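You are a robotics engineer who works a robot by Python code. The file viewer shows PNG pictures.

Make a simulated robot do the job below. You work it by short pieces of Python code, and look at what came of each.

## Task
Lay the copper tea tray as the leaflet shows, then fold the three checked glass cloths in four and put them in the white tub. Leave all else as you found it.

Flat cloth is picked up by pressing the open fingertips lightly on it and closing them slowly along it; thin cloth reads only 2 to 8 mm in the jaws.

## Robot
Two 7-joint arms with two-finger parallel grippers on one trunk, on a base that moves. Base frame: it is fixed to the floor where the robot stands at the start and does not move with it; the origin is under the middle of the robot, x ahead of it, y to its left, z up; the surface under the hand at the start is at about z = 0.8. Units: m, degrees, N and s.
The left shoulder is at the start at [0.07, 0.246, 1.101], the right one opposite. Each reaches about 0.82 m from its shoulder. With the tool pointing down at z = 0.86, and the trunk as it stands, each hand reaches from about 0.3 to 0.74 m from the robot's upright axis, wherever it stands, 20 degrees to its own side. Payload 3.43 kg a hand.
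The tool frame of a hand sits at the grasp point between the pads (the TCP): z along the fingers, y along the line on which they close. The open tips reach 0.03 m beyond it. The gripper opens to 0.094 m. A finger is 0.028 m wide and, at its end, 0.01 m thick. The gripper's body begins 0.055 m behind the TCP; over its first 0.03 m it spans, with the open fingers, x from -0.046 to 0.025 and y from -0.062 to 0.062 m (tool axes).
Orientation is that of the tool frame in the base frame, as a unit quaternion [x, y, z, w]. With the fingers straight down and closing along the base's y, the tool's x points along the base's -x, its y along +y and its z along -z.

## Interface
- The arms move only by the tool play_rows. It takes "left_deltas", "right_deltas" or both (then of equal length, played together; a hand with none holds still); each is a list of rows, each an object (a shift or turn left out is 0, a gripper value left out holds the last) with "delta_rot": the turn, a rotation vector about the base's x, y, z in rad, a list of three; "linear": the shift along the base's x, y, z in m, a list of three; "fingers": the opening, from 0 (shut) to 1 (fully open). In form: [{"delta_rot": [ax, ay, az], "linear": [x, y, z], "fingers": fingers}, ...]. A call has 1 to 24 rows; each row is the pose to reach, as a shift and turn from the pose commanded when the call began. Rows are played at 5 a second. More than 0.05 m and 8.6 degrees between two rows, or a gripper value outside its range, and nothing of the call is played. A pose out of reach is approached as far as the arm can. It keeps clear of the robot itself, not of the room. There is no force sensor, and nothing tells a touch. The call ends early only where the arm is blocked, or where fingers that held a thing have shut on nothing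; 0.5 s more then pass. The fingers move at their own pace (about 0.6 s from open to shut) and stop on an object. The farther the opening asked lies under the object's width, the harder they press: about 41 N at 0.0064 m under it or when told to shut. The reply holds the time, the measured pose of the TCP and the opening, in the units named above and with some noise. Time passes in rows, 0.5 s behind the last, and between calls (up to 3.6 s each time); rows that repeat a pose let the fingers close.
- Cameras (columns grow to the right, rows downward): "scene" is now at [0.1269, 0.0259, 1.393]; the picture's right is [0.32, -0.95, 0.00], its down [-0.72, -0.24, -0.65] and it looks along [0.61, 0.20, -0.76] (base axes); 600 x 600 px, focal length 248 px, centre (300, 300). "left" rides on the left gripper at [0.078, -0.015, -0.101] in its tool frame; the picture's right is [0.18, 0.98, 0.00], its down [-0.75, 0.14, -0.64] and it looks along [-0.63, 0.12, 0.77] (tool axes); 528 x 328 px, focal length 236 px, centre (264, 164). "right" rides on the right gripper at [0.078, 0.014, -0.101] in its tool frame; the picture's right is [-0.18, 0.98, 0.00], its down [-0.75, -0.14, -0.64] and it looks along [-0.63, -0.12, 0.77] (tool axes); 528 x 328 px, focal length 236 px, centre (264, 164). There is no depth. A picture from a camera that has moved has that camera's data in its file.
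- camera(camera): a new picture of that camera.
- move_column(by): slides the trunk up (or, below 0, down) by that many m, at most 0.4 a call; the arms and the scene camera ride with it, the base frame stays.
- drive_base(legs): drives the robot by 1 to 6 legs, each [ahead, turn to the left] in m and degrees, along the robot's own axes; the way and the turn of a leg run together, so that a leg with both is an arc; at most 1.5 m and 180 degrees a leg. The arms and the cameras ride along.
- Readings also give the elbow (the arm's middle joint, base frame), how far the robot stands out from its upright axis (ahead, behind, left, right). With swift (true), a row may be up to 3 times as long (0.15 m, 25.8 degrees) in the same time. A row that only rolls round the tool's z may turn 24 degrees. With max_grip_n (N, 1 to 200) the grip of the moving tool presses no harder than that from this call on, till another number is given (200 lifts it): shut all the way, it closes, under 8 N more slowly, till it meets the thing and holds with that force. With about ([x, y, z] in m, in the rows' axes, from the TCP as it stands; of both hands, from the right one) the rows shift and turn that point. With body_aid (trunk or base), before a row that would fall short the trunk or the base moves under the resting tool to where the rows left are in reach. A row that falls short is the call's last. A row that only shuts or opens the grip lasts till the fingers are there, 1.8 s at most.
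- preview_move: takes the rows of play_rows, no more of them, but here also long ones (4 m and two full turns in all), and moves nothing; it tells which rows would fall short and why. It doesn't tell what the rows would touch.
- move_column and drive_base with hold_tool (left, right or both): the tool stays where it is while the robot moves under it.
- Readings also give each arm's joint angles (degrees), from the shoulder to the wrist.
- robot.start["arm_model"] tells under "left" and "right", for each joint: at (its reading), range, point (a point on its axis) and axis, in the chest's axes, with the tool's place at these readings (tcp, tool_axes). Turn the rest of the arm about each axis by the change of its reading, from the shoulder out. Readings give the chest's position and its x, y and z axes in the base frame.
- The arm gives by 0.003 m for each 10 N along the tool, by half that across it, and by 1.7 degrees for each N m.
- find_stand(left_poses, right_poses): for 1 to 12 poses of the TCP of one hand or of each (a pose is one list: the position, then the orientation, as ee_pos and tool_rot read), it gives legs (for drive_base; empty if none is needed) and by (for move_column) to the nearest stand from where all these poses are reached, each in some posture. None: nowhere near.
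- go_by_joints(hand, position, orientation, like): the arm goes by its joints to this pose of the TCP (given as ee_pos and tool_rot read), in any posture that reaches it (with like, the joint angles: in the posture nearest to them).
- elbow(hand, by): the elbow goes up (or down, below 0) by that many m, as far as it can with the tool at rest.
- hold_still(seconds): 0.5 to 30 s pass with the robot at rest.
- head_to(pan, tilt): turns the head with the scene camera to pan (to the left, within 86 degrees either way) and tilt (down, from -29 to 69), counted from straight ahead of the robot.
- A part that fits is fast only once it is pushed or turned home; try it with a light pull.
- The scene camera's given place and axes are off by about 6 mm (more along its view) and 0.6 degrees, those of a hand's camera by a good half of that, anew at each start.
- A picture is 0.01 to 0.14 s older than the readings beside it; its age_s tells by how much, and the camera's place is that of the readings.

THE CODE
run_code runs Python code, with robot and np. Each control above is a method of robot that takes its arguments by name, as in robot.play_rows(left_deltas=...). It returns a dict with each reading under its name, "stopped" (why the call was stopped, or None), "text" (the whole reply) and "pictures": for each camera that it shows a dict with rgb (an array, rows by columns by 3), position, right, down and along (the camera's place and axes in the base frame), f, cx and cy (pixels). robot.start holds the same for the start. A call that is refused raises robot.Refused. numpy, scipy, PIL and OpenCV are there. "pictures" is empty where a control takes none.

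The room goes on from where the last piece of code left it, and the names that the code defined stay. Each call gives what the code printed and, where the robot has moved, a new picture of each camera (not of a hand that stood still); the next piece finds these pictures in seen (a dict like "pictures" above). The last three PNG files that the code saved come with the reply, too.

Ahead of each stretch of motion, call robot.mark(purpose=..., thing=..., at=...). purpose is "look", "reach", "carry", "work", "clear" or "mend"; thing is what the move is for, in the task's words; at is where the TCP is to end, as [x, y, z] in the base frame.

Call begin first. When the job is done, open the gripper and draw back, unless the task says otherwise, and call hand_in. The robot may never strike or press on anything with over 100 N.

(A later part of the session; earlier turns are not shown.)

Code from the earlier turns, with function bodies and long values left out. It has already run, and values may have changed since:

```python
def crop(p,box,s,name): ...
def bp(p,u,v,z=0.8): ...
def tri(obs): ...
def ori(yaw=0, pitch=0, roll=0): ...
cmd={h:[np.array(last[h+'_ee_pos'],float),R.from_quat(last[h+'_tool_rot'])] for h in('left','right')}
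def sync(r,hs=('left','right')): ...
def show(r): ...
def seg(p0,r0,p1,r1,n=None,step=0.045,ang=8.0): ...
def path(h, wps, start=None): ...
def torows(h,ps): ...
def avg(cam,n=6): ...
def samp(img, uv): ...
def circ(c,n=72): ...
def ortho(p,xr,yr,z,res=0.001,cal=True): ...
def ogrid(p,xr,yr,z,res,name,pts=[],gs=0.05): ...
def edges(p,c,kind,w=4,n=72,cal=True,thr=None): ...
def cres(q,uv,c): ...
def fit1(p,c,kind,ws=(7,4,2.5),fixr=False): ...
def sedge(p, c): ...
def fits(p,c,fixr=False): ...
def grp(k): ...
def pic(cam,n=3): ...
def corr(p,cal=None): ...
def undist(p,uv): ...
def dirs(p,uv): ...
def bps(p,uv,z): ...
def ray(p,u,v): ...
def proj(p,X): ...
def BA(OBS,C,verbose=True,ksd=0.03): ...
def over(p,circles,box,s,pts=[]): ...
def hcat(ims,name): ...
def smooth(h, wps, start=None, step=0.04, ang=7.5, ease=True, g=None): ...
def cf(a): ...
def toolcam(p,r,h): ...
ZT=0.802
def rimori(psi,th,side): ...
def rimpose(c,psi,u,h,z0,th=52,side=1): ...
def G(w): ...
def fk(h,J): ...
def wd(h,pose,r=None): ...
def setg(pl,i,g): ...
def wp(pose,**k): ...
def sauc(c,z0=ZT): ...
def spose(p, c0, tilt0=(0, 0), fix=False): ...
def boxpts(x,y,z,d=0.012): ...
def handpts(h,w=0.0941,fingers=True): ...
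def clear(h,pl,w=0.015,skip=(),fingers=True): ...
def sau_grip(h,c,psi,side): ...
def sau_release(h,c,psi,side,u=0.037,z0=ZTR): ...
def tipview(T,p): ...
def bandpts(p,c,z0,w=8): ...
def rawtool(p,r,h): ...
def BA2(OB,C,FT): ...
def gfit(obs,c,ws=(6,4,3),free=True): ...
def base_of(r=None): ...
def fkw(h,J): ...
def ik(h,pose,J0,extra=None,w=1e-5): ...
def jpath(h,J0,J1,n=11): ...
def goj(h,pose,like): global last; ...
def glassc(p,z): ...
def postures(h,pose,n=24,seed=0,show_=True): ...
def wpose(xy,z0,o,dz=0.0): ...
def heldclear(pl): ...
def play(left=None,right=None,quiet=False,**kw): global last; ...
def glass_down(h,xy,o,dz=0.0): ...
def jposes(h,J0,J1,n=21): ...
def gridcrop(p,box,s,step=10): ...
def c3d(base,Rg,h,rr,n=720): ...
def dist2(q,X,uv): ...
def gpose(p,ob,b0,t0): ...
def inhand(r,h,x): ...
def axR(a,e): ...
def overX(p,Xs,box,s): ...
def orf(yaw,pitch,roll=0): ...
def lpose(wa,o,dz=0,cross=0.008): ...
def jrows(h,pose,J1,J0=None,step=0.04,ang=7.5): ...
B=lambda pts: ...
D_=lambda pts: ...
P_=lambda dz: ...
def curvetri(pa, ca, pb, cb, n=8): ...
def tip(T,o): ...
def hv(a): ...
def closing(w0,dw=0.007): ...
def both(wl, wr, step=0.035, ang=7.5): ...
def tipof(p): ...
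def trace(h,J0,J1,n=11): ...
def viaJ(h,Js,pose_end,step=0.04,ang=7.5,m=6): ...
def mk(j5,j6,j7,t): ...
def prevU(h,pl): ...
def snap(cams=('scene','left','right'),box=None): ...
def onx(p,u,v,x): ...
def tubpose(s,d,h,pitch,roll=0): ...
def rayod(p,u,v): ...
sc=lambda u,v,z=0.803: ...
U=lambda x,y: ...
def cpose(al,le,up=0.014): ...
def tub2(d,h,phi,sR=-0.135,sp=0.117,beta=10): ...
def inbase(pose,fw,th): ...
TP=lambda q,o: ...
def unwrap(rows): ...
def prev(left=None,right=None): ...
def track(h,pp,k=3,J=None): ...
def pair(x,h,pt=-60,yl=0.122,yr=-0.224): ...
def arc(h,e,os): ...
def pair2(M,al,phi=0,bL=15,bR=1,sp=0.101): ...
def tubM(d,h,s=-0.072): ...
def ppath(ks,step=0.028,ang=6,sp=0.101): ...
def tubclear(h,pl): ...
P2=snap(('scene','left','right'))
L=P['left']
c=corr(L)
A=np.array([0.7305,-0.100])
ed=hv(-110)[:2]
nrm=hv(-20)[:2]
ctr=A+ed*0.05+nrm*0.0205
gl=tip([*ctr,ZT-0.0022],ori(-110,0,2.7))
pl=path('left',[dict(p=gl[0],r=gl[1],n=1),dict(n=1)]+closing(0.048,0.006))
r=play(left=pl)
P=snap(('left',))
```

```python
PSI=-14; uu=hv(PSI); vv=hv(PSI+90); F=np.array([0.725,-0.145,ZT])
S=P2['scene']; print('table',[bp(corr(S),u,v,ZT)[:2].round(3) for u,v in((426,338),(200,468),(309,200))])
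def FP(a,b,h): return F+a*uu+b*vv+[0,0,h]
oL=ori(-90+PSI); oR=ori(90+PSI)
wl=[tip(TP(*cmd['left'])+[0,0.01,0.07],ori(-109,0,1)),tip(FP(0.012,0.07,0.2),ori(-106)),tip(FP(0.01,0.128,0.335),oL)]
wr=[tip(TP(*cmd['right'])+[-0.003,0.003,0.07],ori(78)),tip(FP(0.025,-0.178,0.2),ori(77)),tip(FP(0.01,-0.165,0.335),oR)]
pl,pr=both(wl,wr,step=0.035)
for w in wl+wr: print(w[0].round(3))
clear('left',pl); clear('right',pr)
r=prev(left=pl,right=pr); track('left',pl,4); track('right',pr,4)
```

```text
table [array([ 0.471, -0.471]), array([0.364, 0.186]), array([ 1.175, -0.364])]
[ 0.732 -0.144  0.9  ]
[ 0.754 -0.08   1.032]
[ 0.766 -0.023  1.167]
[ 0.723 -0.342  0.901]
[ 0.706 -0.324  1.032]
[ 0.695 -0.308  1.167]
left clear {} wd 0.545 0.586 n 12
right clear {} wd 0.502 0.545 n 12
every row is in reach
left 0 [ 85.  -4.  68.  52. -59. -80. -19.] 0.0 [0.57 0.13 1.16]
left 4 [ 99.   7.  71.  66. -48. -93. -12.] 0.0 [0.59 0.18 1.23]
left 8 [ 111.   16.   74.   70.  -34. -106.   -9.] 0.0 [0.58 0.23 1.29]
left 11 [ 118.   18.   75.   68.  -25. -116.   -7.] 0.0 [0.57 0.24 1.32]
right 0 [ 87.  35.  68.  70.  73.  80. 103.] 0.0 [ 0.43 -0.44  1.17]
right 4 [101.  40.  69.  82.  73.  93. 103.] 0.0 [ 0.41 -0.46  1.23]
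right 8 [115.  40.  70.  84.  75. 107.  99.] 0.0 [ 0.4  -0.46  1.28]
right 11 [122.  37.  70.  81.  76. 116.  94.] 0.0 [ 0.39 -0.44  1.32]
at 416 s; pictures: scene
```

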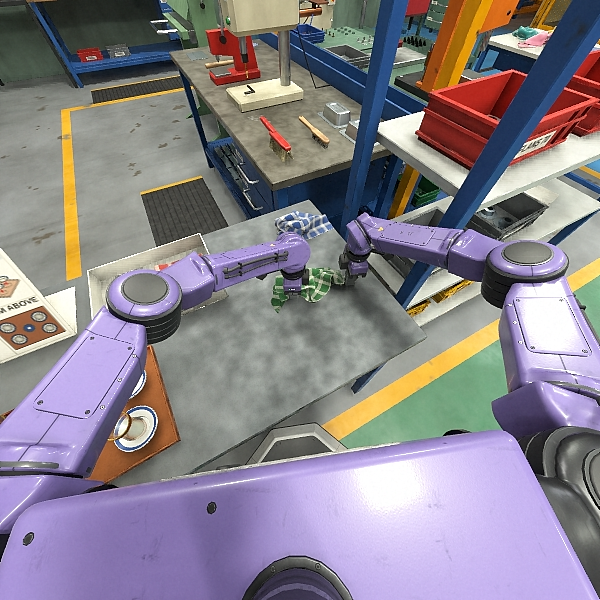

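```python
robot.mark(purpose='work',thing='green checked glass cloth',at=[float(x) for x in pr[-1][0]])
r=play(left=pl,right=pr)
P=snap(box=(180,160,440,400))
```

```text
t 419.4 stopped None
  left [0.7653, -0.0231, 1.1668] err [-0.0004  0.0001 -0.0002] 0.3deg w 0.0028 J [116.9, 19.0, 76.0, 68.6, -25.7, -116.4, -6.6] el [0.569, 0.248, 1.315]
  right [0.6949, -0.3072, 1.1671] err [0.0001 0.0003 0.0001] 0.3deg w 0.0053 J [122.9, 37.3, 69.3, 81.0, 76.3, 116.3, 93.9] el [0.391, -0.444, 1.318]
at 421 s; pictures: scene, right, left, s.png, l.png, r.png
```

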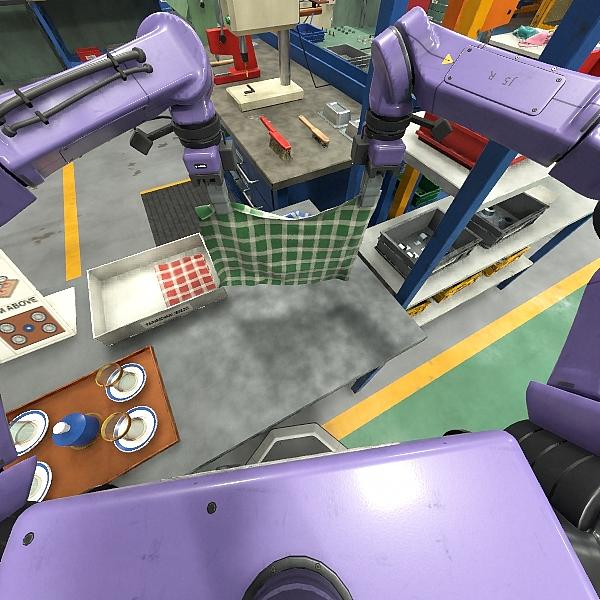

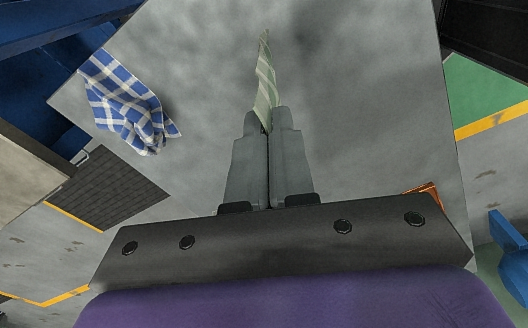

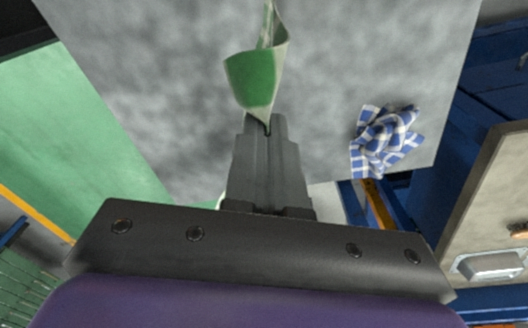

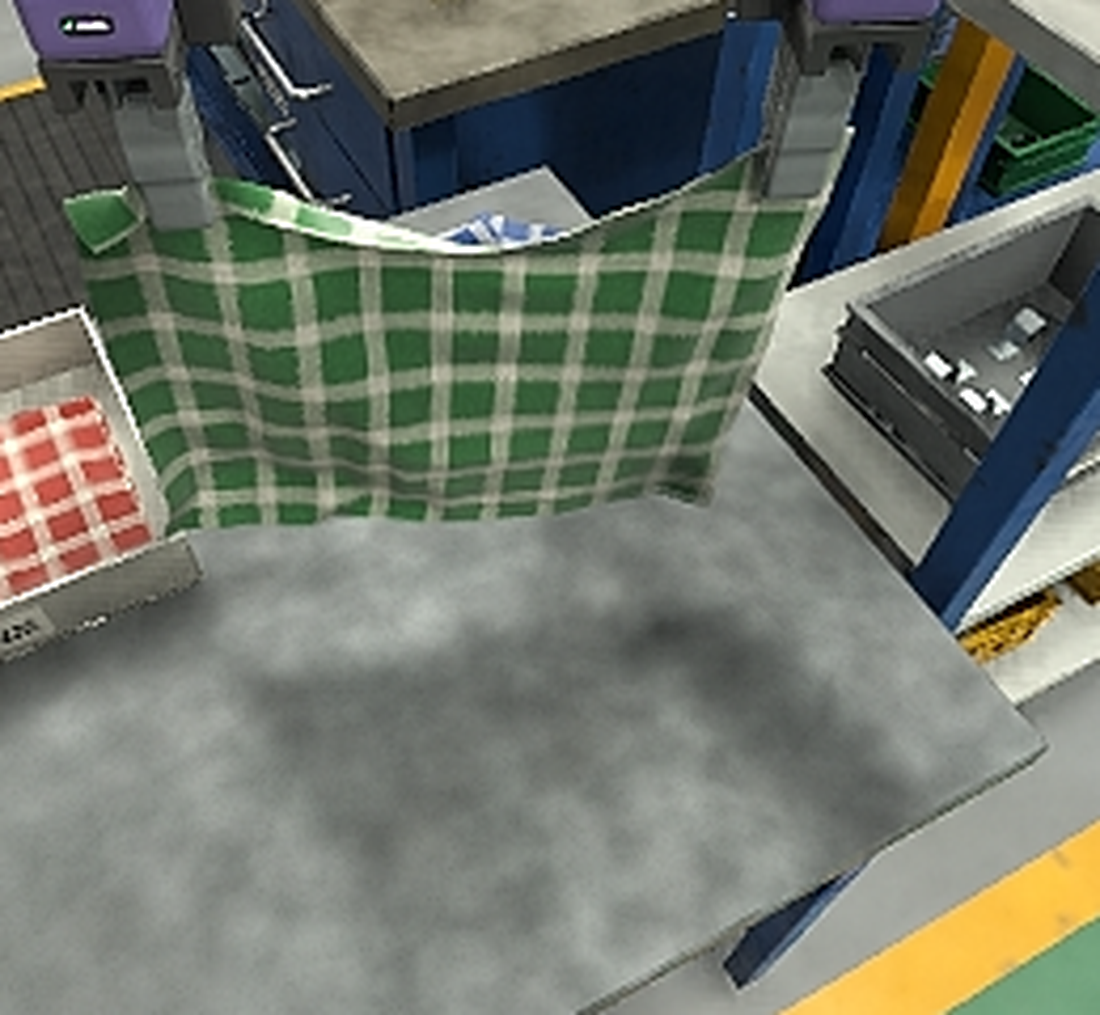

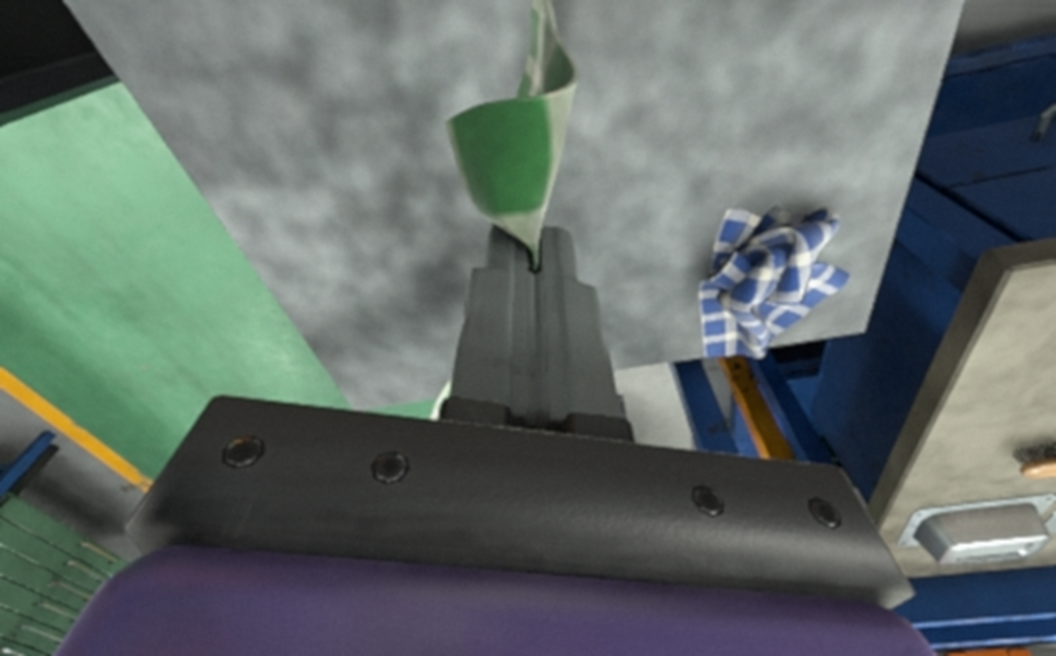

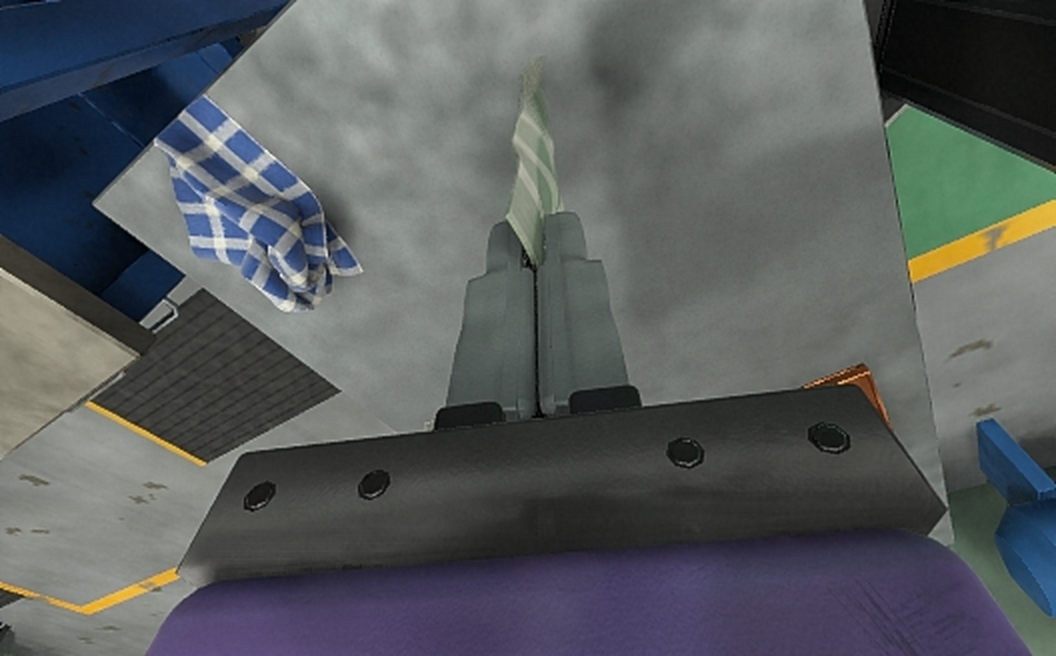

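```python
RB8,LB8,SG1=P['right'],P['left'],P['scene']
def onplane(c,u,v,p0,n):
    o,d=rayod(c,u,v); t=np.dot(p0-o,n)/np.dot(d,n); return o+t*d
c=corr(SG1); k=1100/260
for nm,(u,v) in dict(BL=(168,530),BR=(710,505),BM=(440,522),TL=(80,255),TLf=(65,200),TR=(852,128),TM=(480,255),tipL=(180,228),tipR=(790,198),topR=(768,145),topL=(215,180)).items():
    q=onplane(c,180+u/k,160+v/k,FP(0.01,0,0),uu)-F; print(nm,round(q@vv,3),round(q[2],3))
```

```text
BL 0.207 0.081
BR -0.17 0.068
BM 0.022 0.07
TL 0.187 0.314
TLf 0.183 0.346
TR -0.19 0.362
TM -0.012 0.3
tipL 0.134 0.326
tipR -0.168 0.325
topR -0.151 0.355
topL 0.111 0.352
at 421 s; pictures: none, as the robot has not moved
```

```python
def pairG(a,h,bl=0.136,br=-0.174,dh=0.018): return tip(FP(a,bl,h-dh),oL),tip(FP(a,br,h),oR)
W=[pairG(0.01,0.315,dh=0.012),pairG(0.008,0.285),pairG(-0.055,0.221),pairG(-0.157,0.126)]
pl_,pr_=both([w[0] for w in W],[w[1] for w in W],step=0.02)
r=prev(left=pl_,right=pr_); clear('left',pl_); clear('right',pr_); track('left',pl_,6); track('right',pr_,6)
if 'every row' in r['text']:
    robot.mark(purpose='work',thing='green checked glass cloth',at=[float(x) for x in W[-1][1][0]])
    r=play(left=pl_,right=pr_)
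    P=snap(box=(180,240,420,400))
```

```text
every row is in reach
left clear {} wd 0.369 0.546 n 16
right clear {} wd 0.323 0.511 n 16
left 0 [ 116.   20.   76.   70.  -27. -115.   -7.] 0.0 [0.57 0.25 1.31]
left 6 [ 110.   29.   73.   91.  -42. -100.   -4.] 0.0 [0.58 0.3  1.27]
left 12 [105.  37.  69. 112. -57. -89.   5.] 0.0 [0.57 0.33 1.25]
left 15 [103.  39.  66. 119. -64. -85.  10.] 0.0 [0.57 0.34 1.24]
right 0 [122.  38.  69.  82.  76. 115.  95.] 0.0 [ 0.39 -0.45  1.31]
right 6 [116.  49.  69. 101.  73. 104. 109.] 0.0 [ 0.36 -0.49  1.28]
right 12 [110.  59.  66. 122.  66.  95. 125.] 0.0 [ 0.33 -0.52  1.24]
right 15 [107.  62.  64. 129.  62.  91. 131.] 0.0 [ 0.32 -0.52  1.23]
t 426.2 stopped None
  left [0.6055, 0.0257, 0.9398] err [-0.0001  0.0008 -0.0002] 0.4deg w 0.0028 J [102.8, 39.0, 66.0, 119.3, -64.7, -84.3, 9.4] el [0.57, 0.344, 1.236]
  right [0.5306, -0.275, 0.9581] err [0.     0.0008 0.0001] 0.4deg w 0.0053 J [107.2, 62.1, 63.4, 129.3, 61.9, 91.2, 131.2] el [0.317, -0.521, 1.229]
at 426 s; pictures: scene, right, left, s.png, l.png, r.png
```

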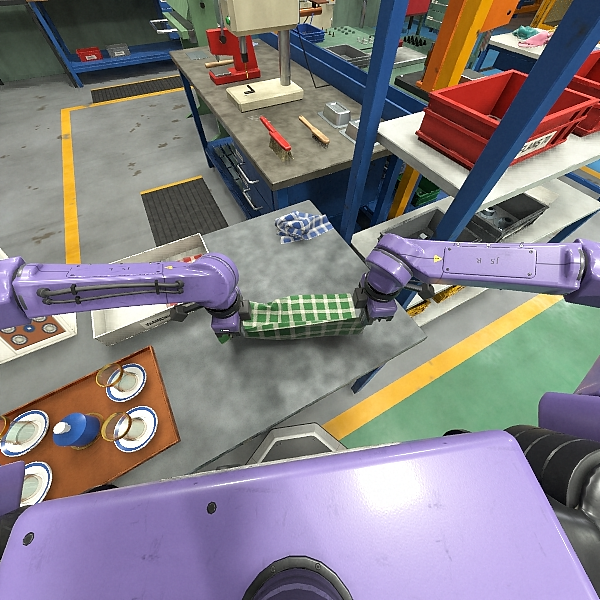

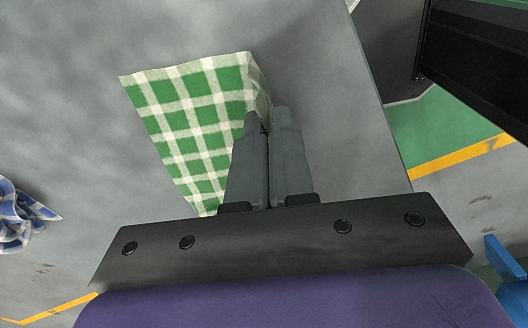

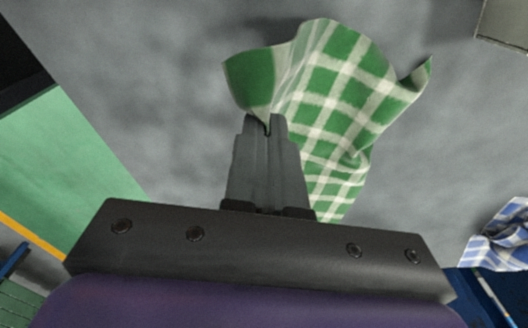

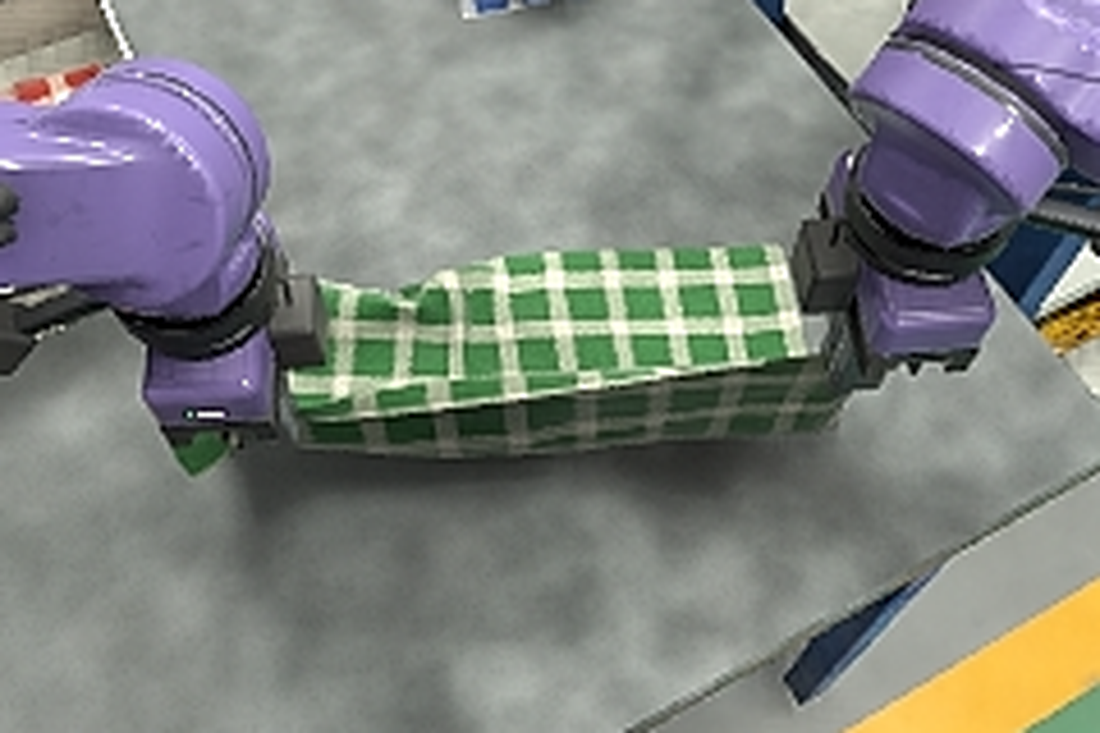

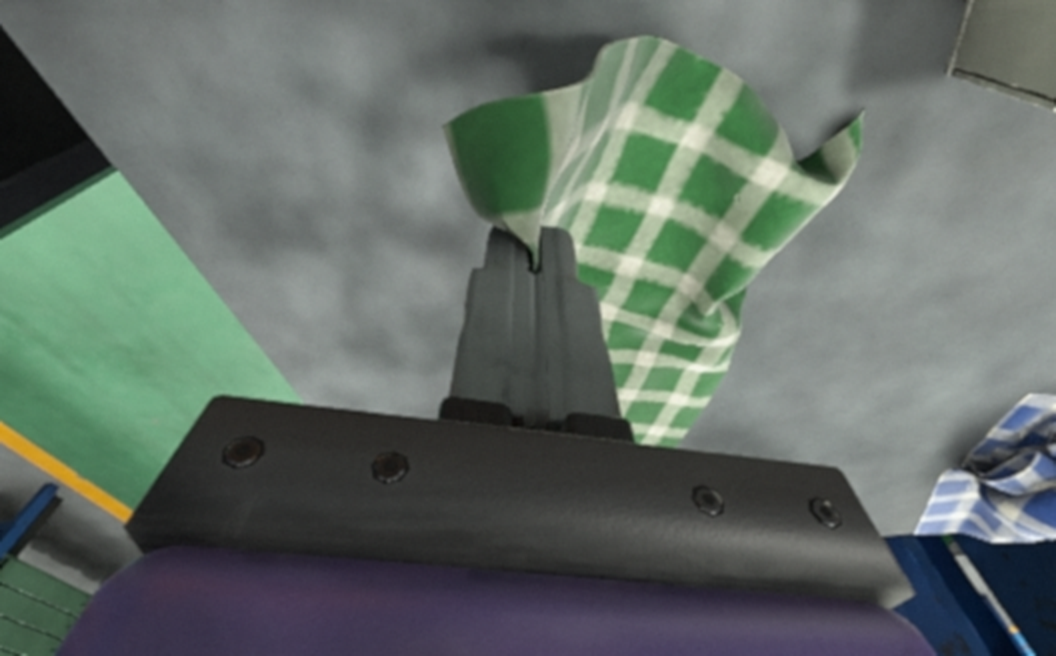

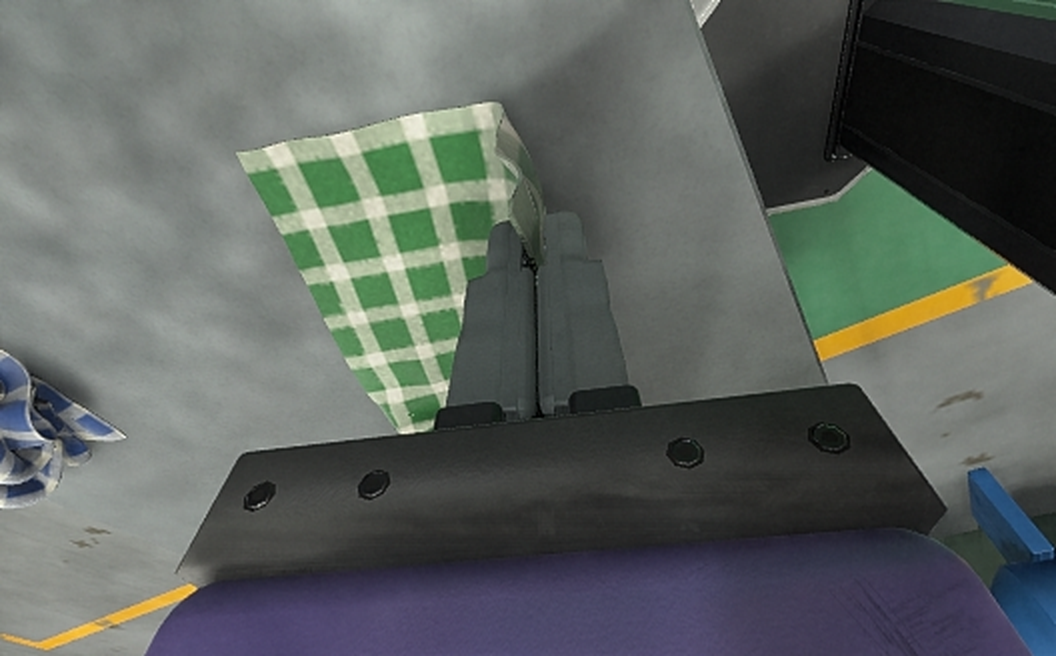

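```python
LG2,RG2,SG2=pic('left',6),P['right'],pic('scene',6)
ogrid(LG2,(0.56,0.80),(-0.22,0.12),0.803,0.0003,'a.png',gs=0.02)
ogrid(SG2,(0.52,0.80),(-0.36,0.12),0.803,0.0004,'b.png',gs=0.02)
crop(LG2,(290,10,460,230),5,'c.png')
l_=corr(LG2); r_=corr(RG2)
def FC(q): q=np.array(q)-F; return np.round([q@uu,q@vv,q[2]],3)
print('cR',FC(bp(r_,118,76,0.803)),'edge',FC(bp(r_,200,216,0.803)),'side',FC(bp(r_,235,53,0.803)))
for nm,(u,v) in dict(c=(864,110),n=(795,160),b=(845,183),e1=(745,290),e2=(740,330),e3=(685,438),s=(660,38)).items(): print(nm,FC(bp(l_,u/2,v/2,0.803)))
```

```text
cR [ 0.004 -0.192  0.001] edge [0.001 0.054 0.001] side [-0.127 -0.192  0.001]
c [-0.003  0.181  0.001]
n [-0.022  0.154  0.001]
b [0.01  0.148 0.001]
e1 [-0.009  0.075  0.001]
e2 [0.003 0.044 0.001]
e3 [ 0.012 -0.071  0.001]
s [-0.108  0.192  0.001]
at 426 s; pictures: a.png, b.png, c.png
```

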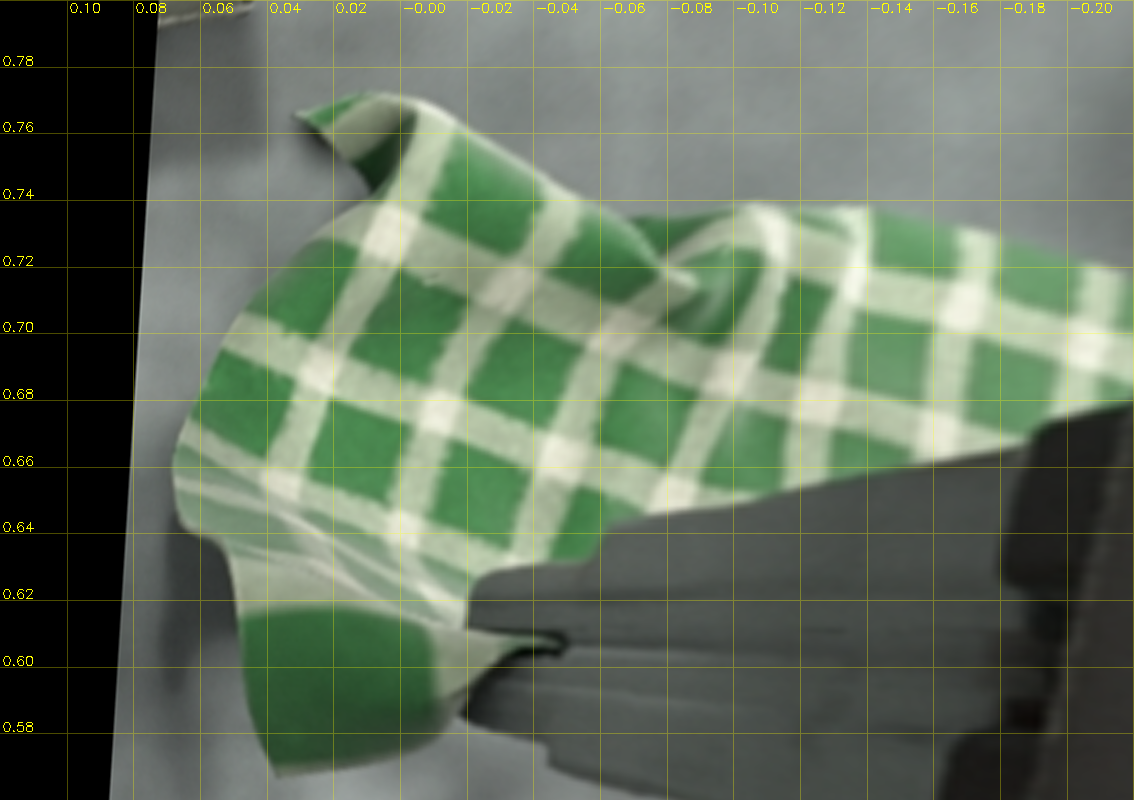

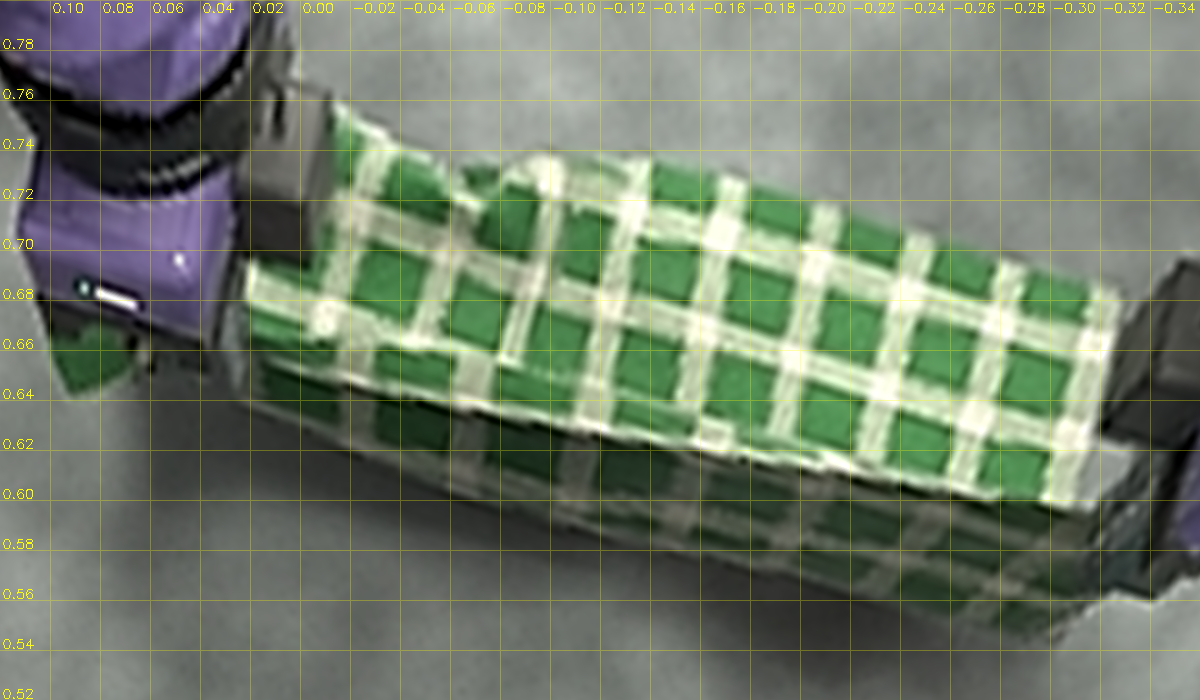

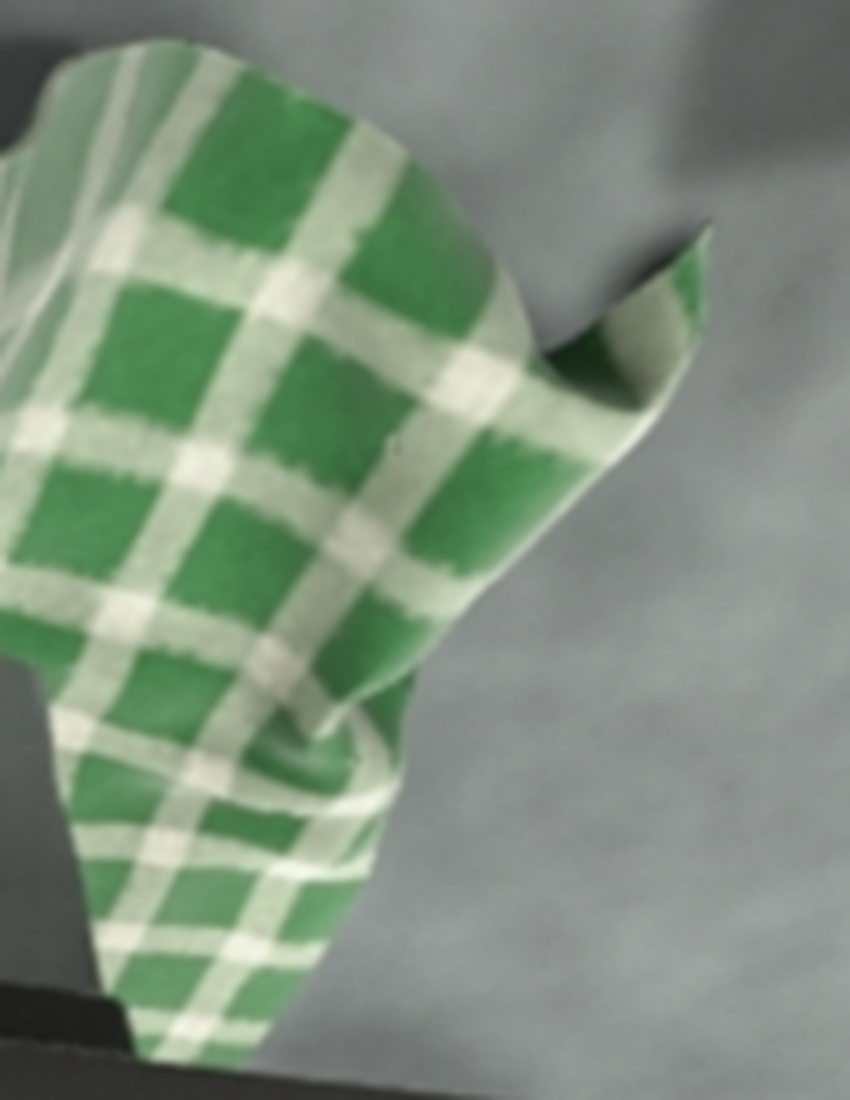

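```python
def pairG(a,h,bl=0.118,br=-0.193,dh=0.016): return tip(FP(a,bl,h-dh),oL),tip(FP(a,br,h),oR)
W=[pairG(-0.07,0.222,0.13,-0.181),pairG(0.0,0.295,0.12,-0.191),pairG(0.03,0.312)]
pl_,pr_=both([w[0] for w in W],[w[1] for w in W],step=0.028)
r=prev(left=pl_,right=pr_); clear('left',pl_); clear('right',pr_)
if 'every row' in r['text']:
    robot.mark(purpose='mend',thing='green checked glass cloth',at=[float(x) for x in W[-1][1][0]])
    r=play(left=pl_,right=pr_)
    P=snap(box=(180,170,400,340))
```

```text
every row is in reach
left clear {} wd 0.379 0.562 n 11
right clear {} wd 0.334 0.523 n 11
t 429.0 stopped None
  left [0.7822, -0.0377, 1.1279] err [-0.0005  0.0001 -0.0001] 0.4deg w 0.0028 J [111.7, 15.7, 76.0, 64.2, -30.9, -112.4, -10.1] el [0.579, 0.23, 1.294]
  right [0.7071, -0.3386, 1.1443] err [-0.0003  0.0009  0.0003] 0.3deg w 0.0053 J [119.8, 38.8, 68.5, 78.0, 74.9, 114.1, 90.5] el [0.393, -0.451, 1.305]
at 431 s; pictures: scene, right, left, s.png, l.png, r.png
```

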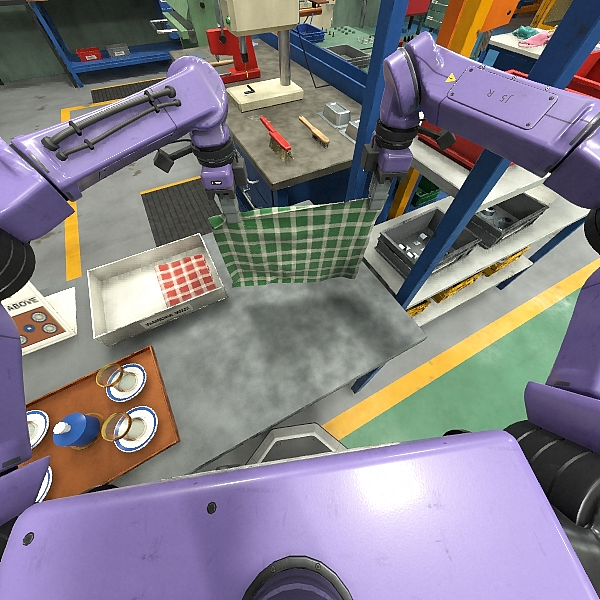

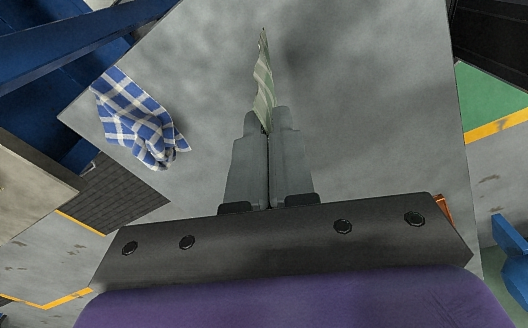

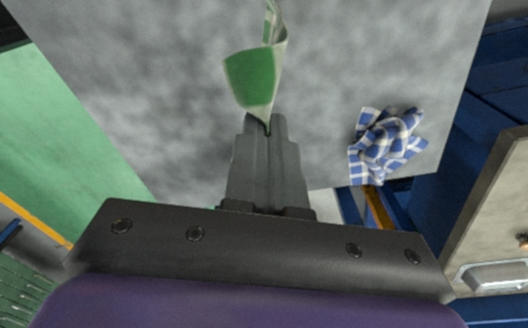

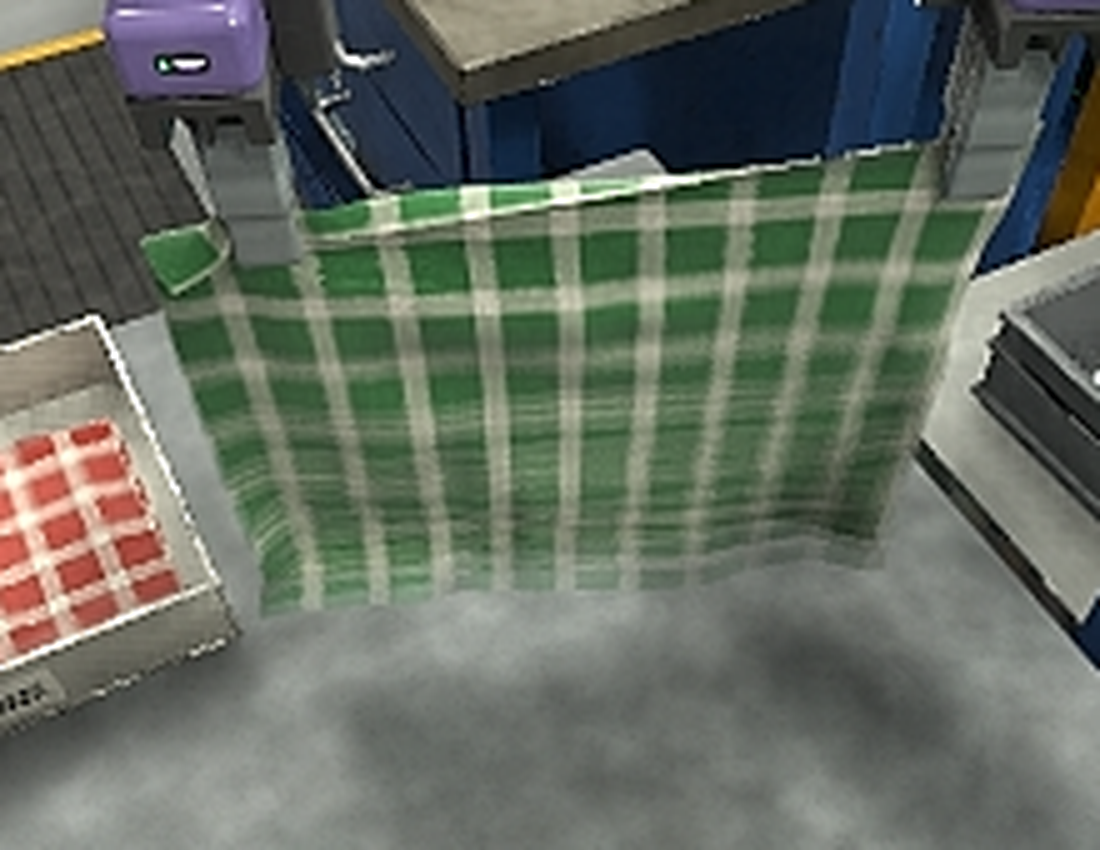

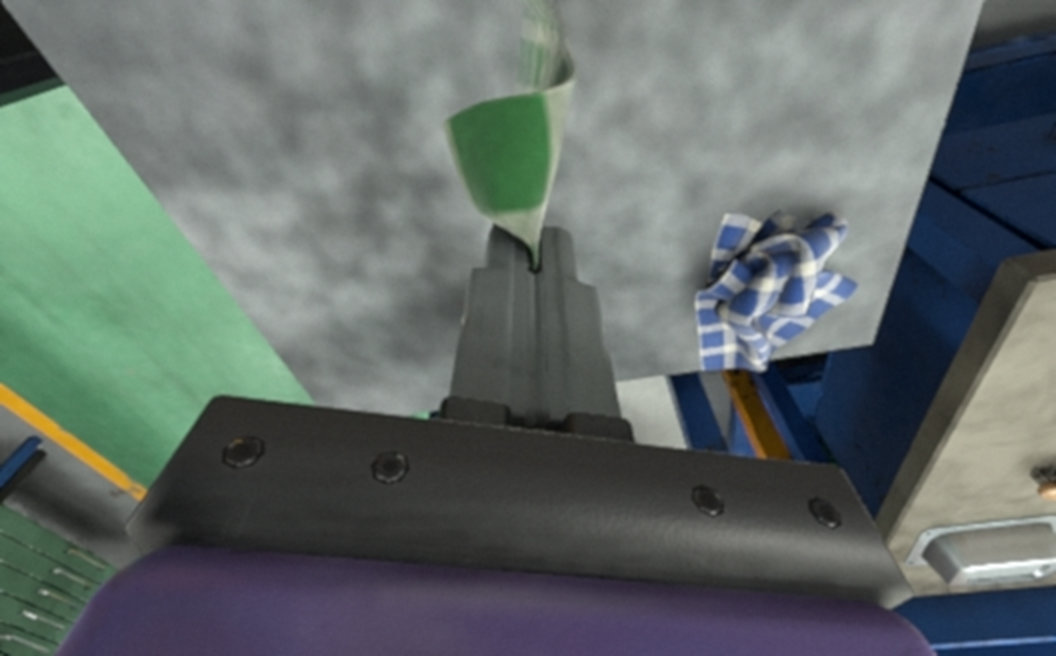

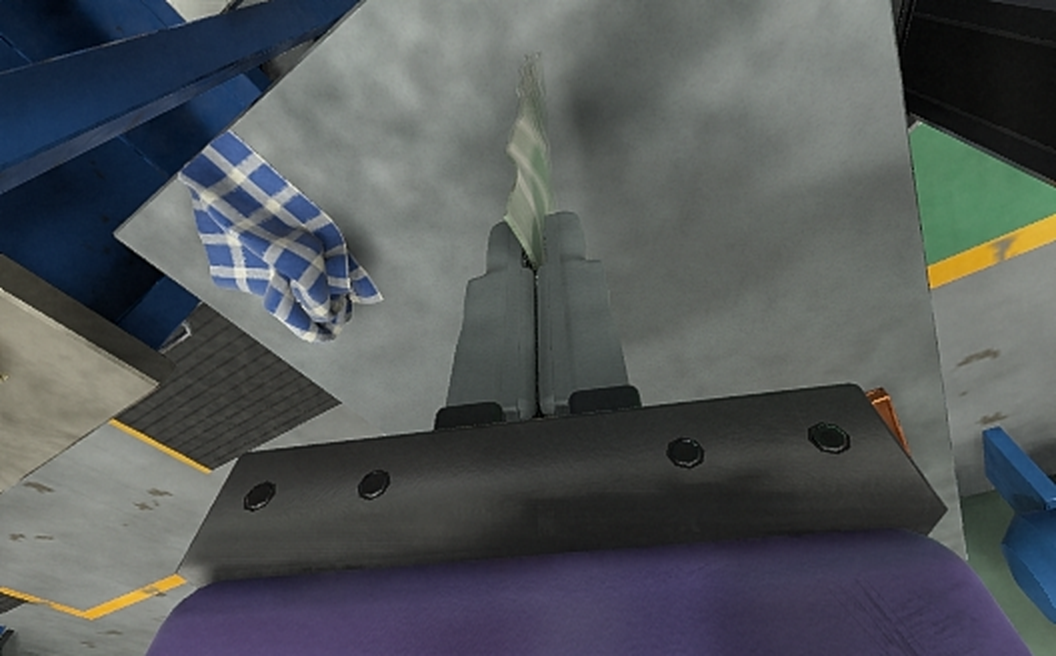

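```python
RB9,LB8=P['right'],P['left']
P=snap(('scene','left'),box=(180,170,400,340))
c=corr(P['scene']); k=5
for nm,(u,v) in dict(BL=(262,610),BM=(560,580),BR=(882,550)).items():
    q=onplane(c,180+u/k,170+v/k,FP(0.03,0,0),uu)-F; print(nm,round(q@vv,3),round(q[2],3))
```

```text
BL 0.187 0.016
BM -0.002 0.027
BR -0.207 0.036
at 432 s; pictures: s.png, l.png
```

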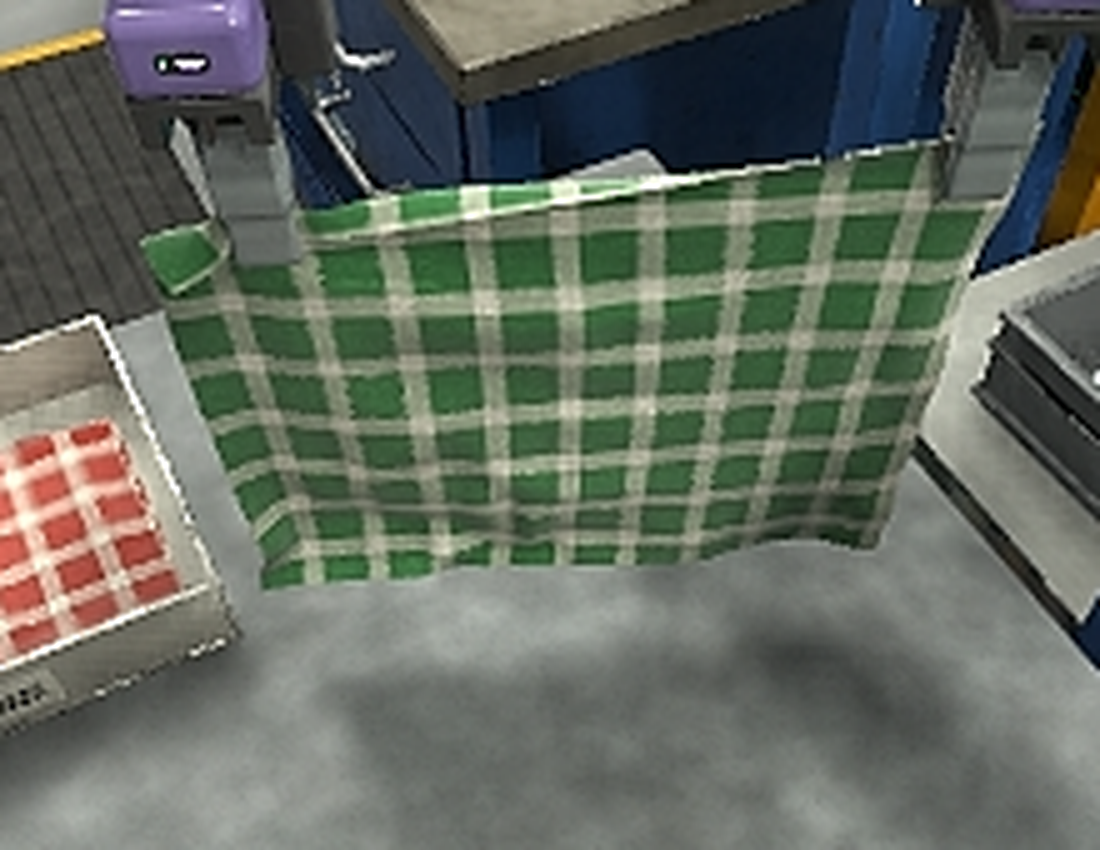

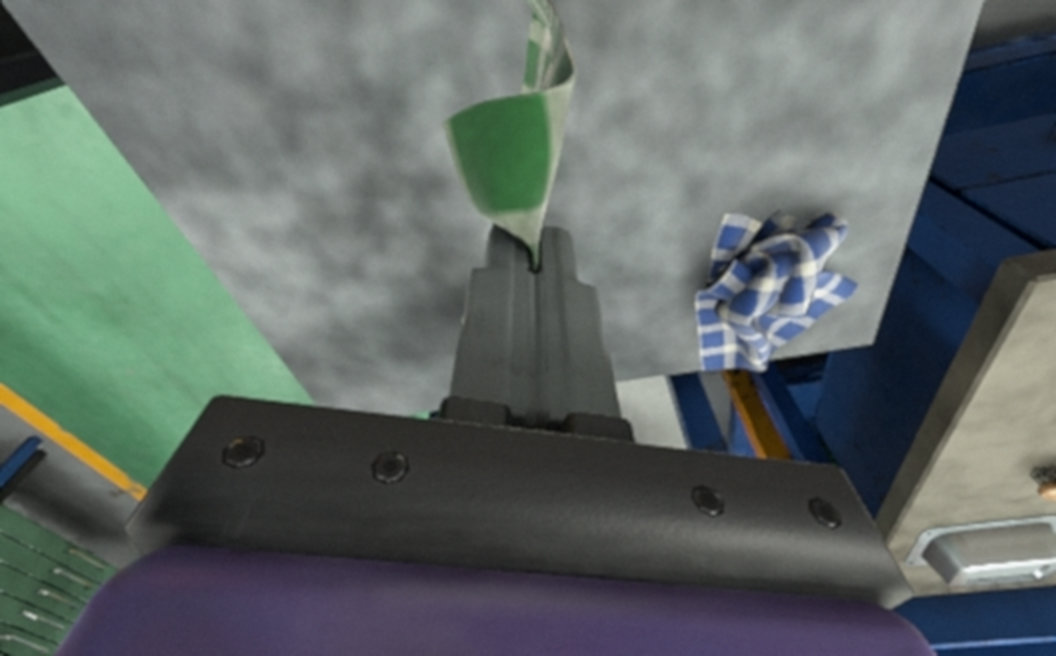

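```python
W=[pairG(0.012,0.285,dh=0.014),pairG(-0.06,0.253,dh=0.014),pairG(-0.115,0.203),pairG(-0.193,0.126)]
pl_,pr_=both([w[0] for w in W],[w[1] for w in W],step=0.017)
r=prev(left=pl_,right=pr_); clear('left',pl_); clear('right',pr_); track('right',pr_,8)
if 'every row' in r['text']:
    robot.mark(purpose='work',thing='green checked glass cloth',at=[float(x) for x in W[-1][1][0]])
    r=play(left=pl_,right=pr_)
    P=snap(box=(180,250,420,400))
```

```text
every row is in reach
left clear {} wd 0.344 0.554 n 19
right clear {} wd 0.286 0.515 n 19
right 0 [119.  40.  69.  81.  75. 113.  93.] 0.0 [ 0.39 -0.46  1.3 ]
right 8 [117.  58.  69. 113.  71. 105. 112.] 0.0 [ 0.33 -0.51  1.27]
right 16 [110.  69.  63. 134.  61.  95. 128.] 0.0 [ 0.28 -0.53  1.23]
right 18 [108.  71.  62. 137.  58.  93. 131.] 0.0 [ 0.28 -0.53  1.22]
t 436.5 stopped None
  left [0.566, 0.0165, 0.9422] err [-0.0003  0.0003  0.0002] 0.3deg w 0.0028 J [104.5, 36.9, 65.3, 125.2, -65.7, -83.1, 16.5] el [0.573, 0.334, 1.244]
  right [0.4906, -0.2851, 0.9584] err [-0.0004  0.0005  0.0004] 0.3deg w 0.0053 J [109.3, 70.3, 60.8, 137.4, 58.2, 93.4, 130.7] el [0.278, -0.534, 1.221]
at 437 s; pictures: scene, right, left, s.png, l.png, r.png
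```

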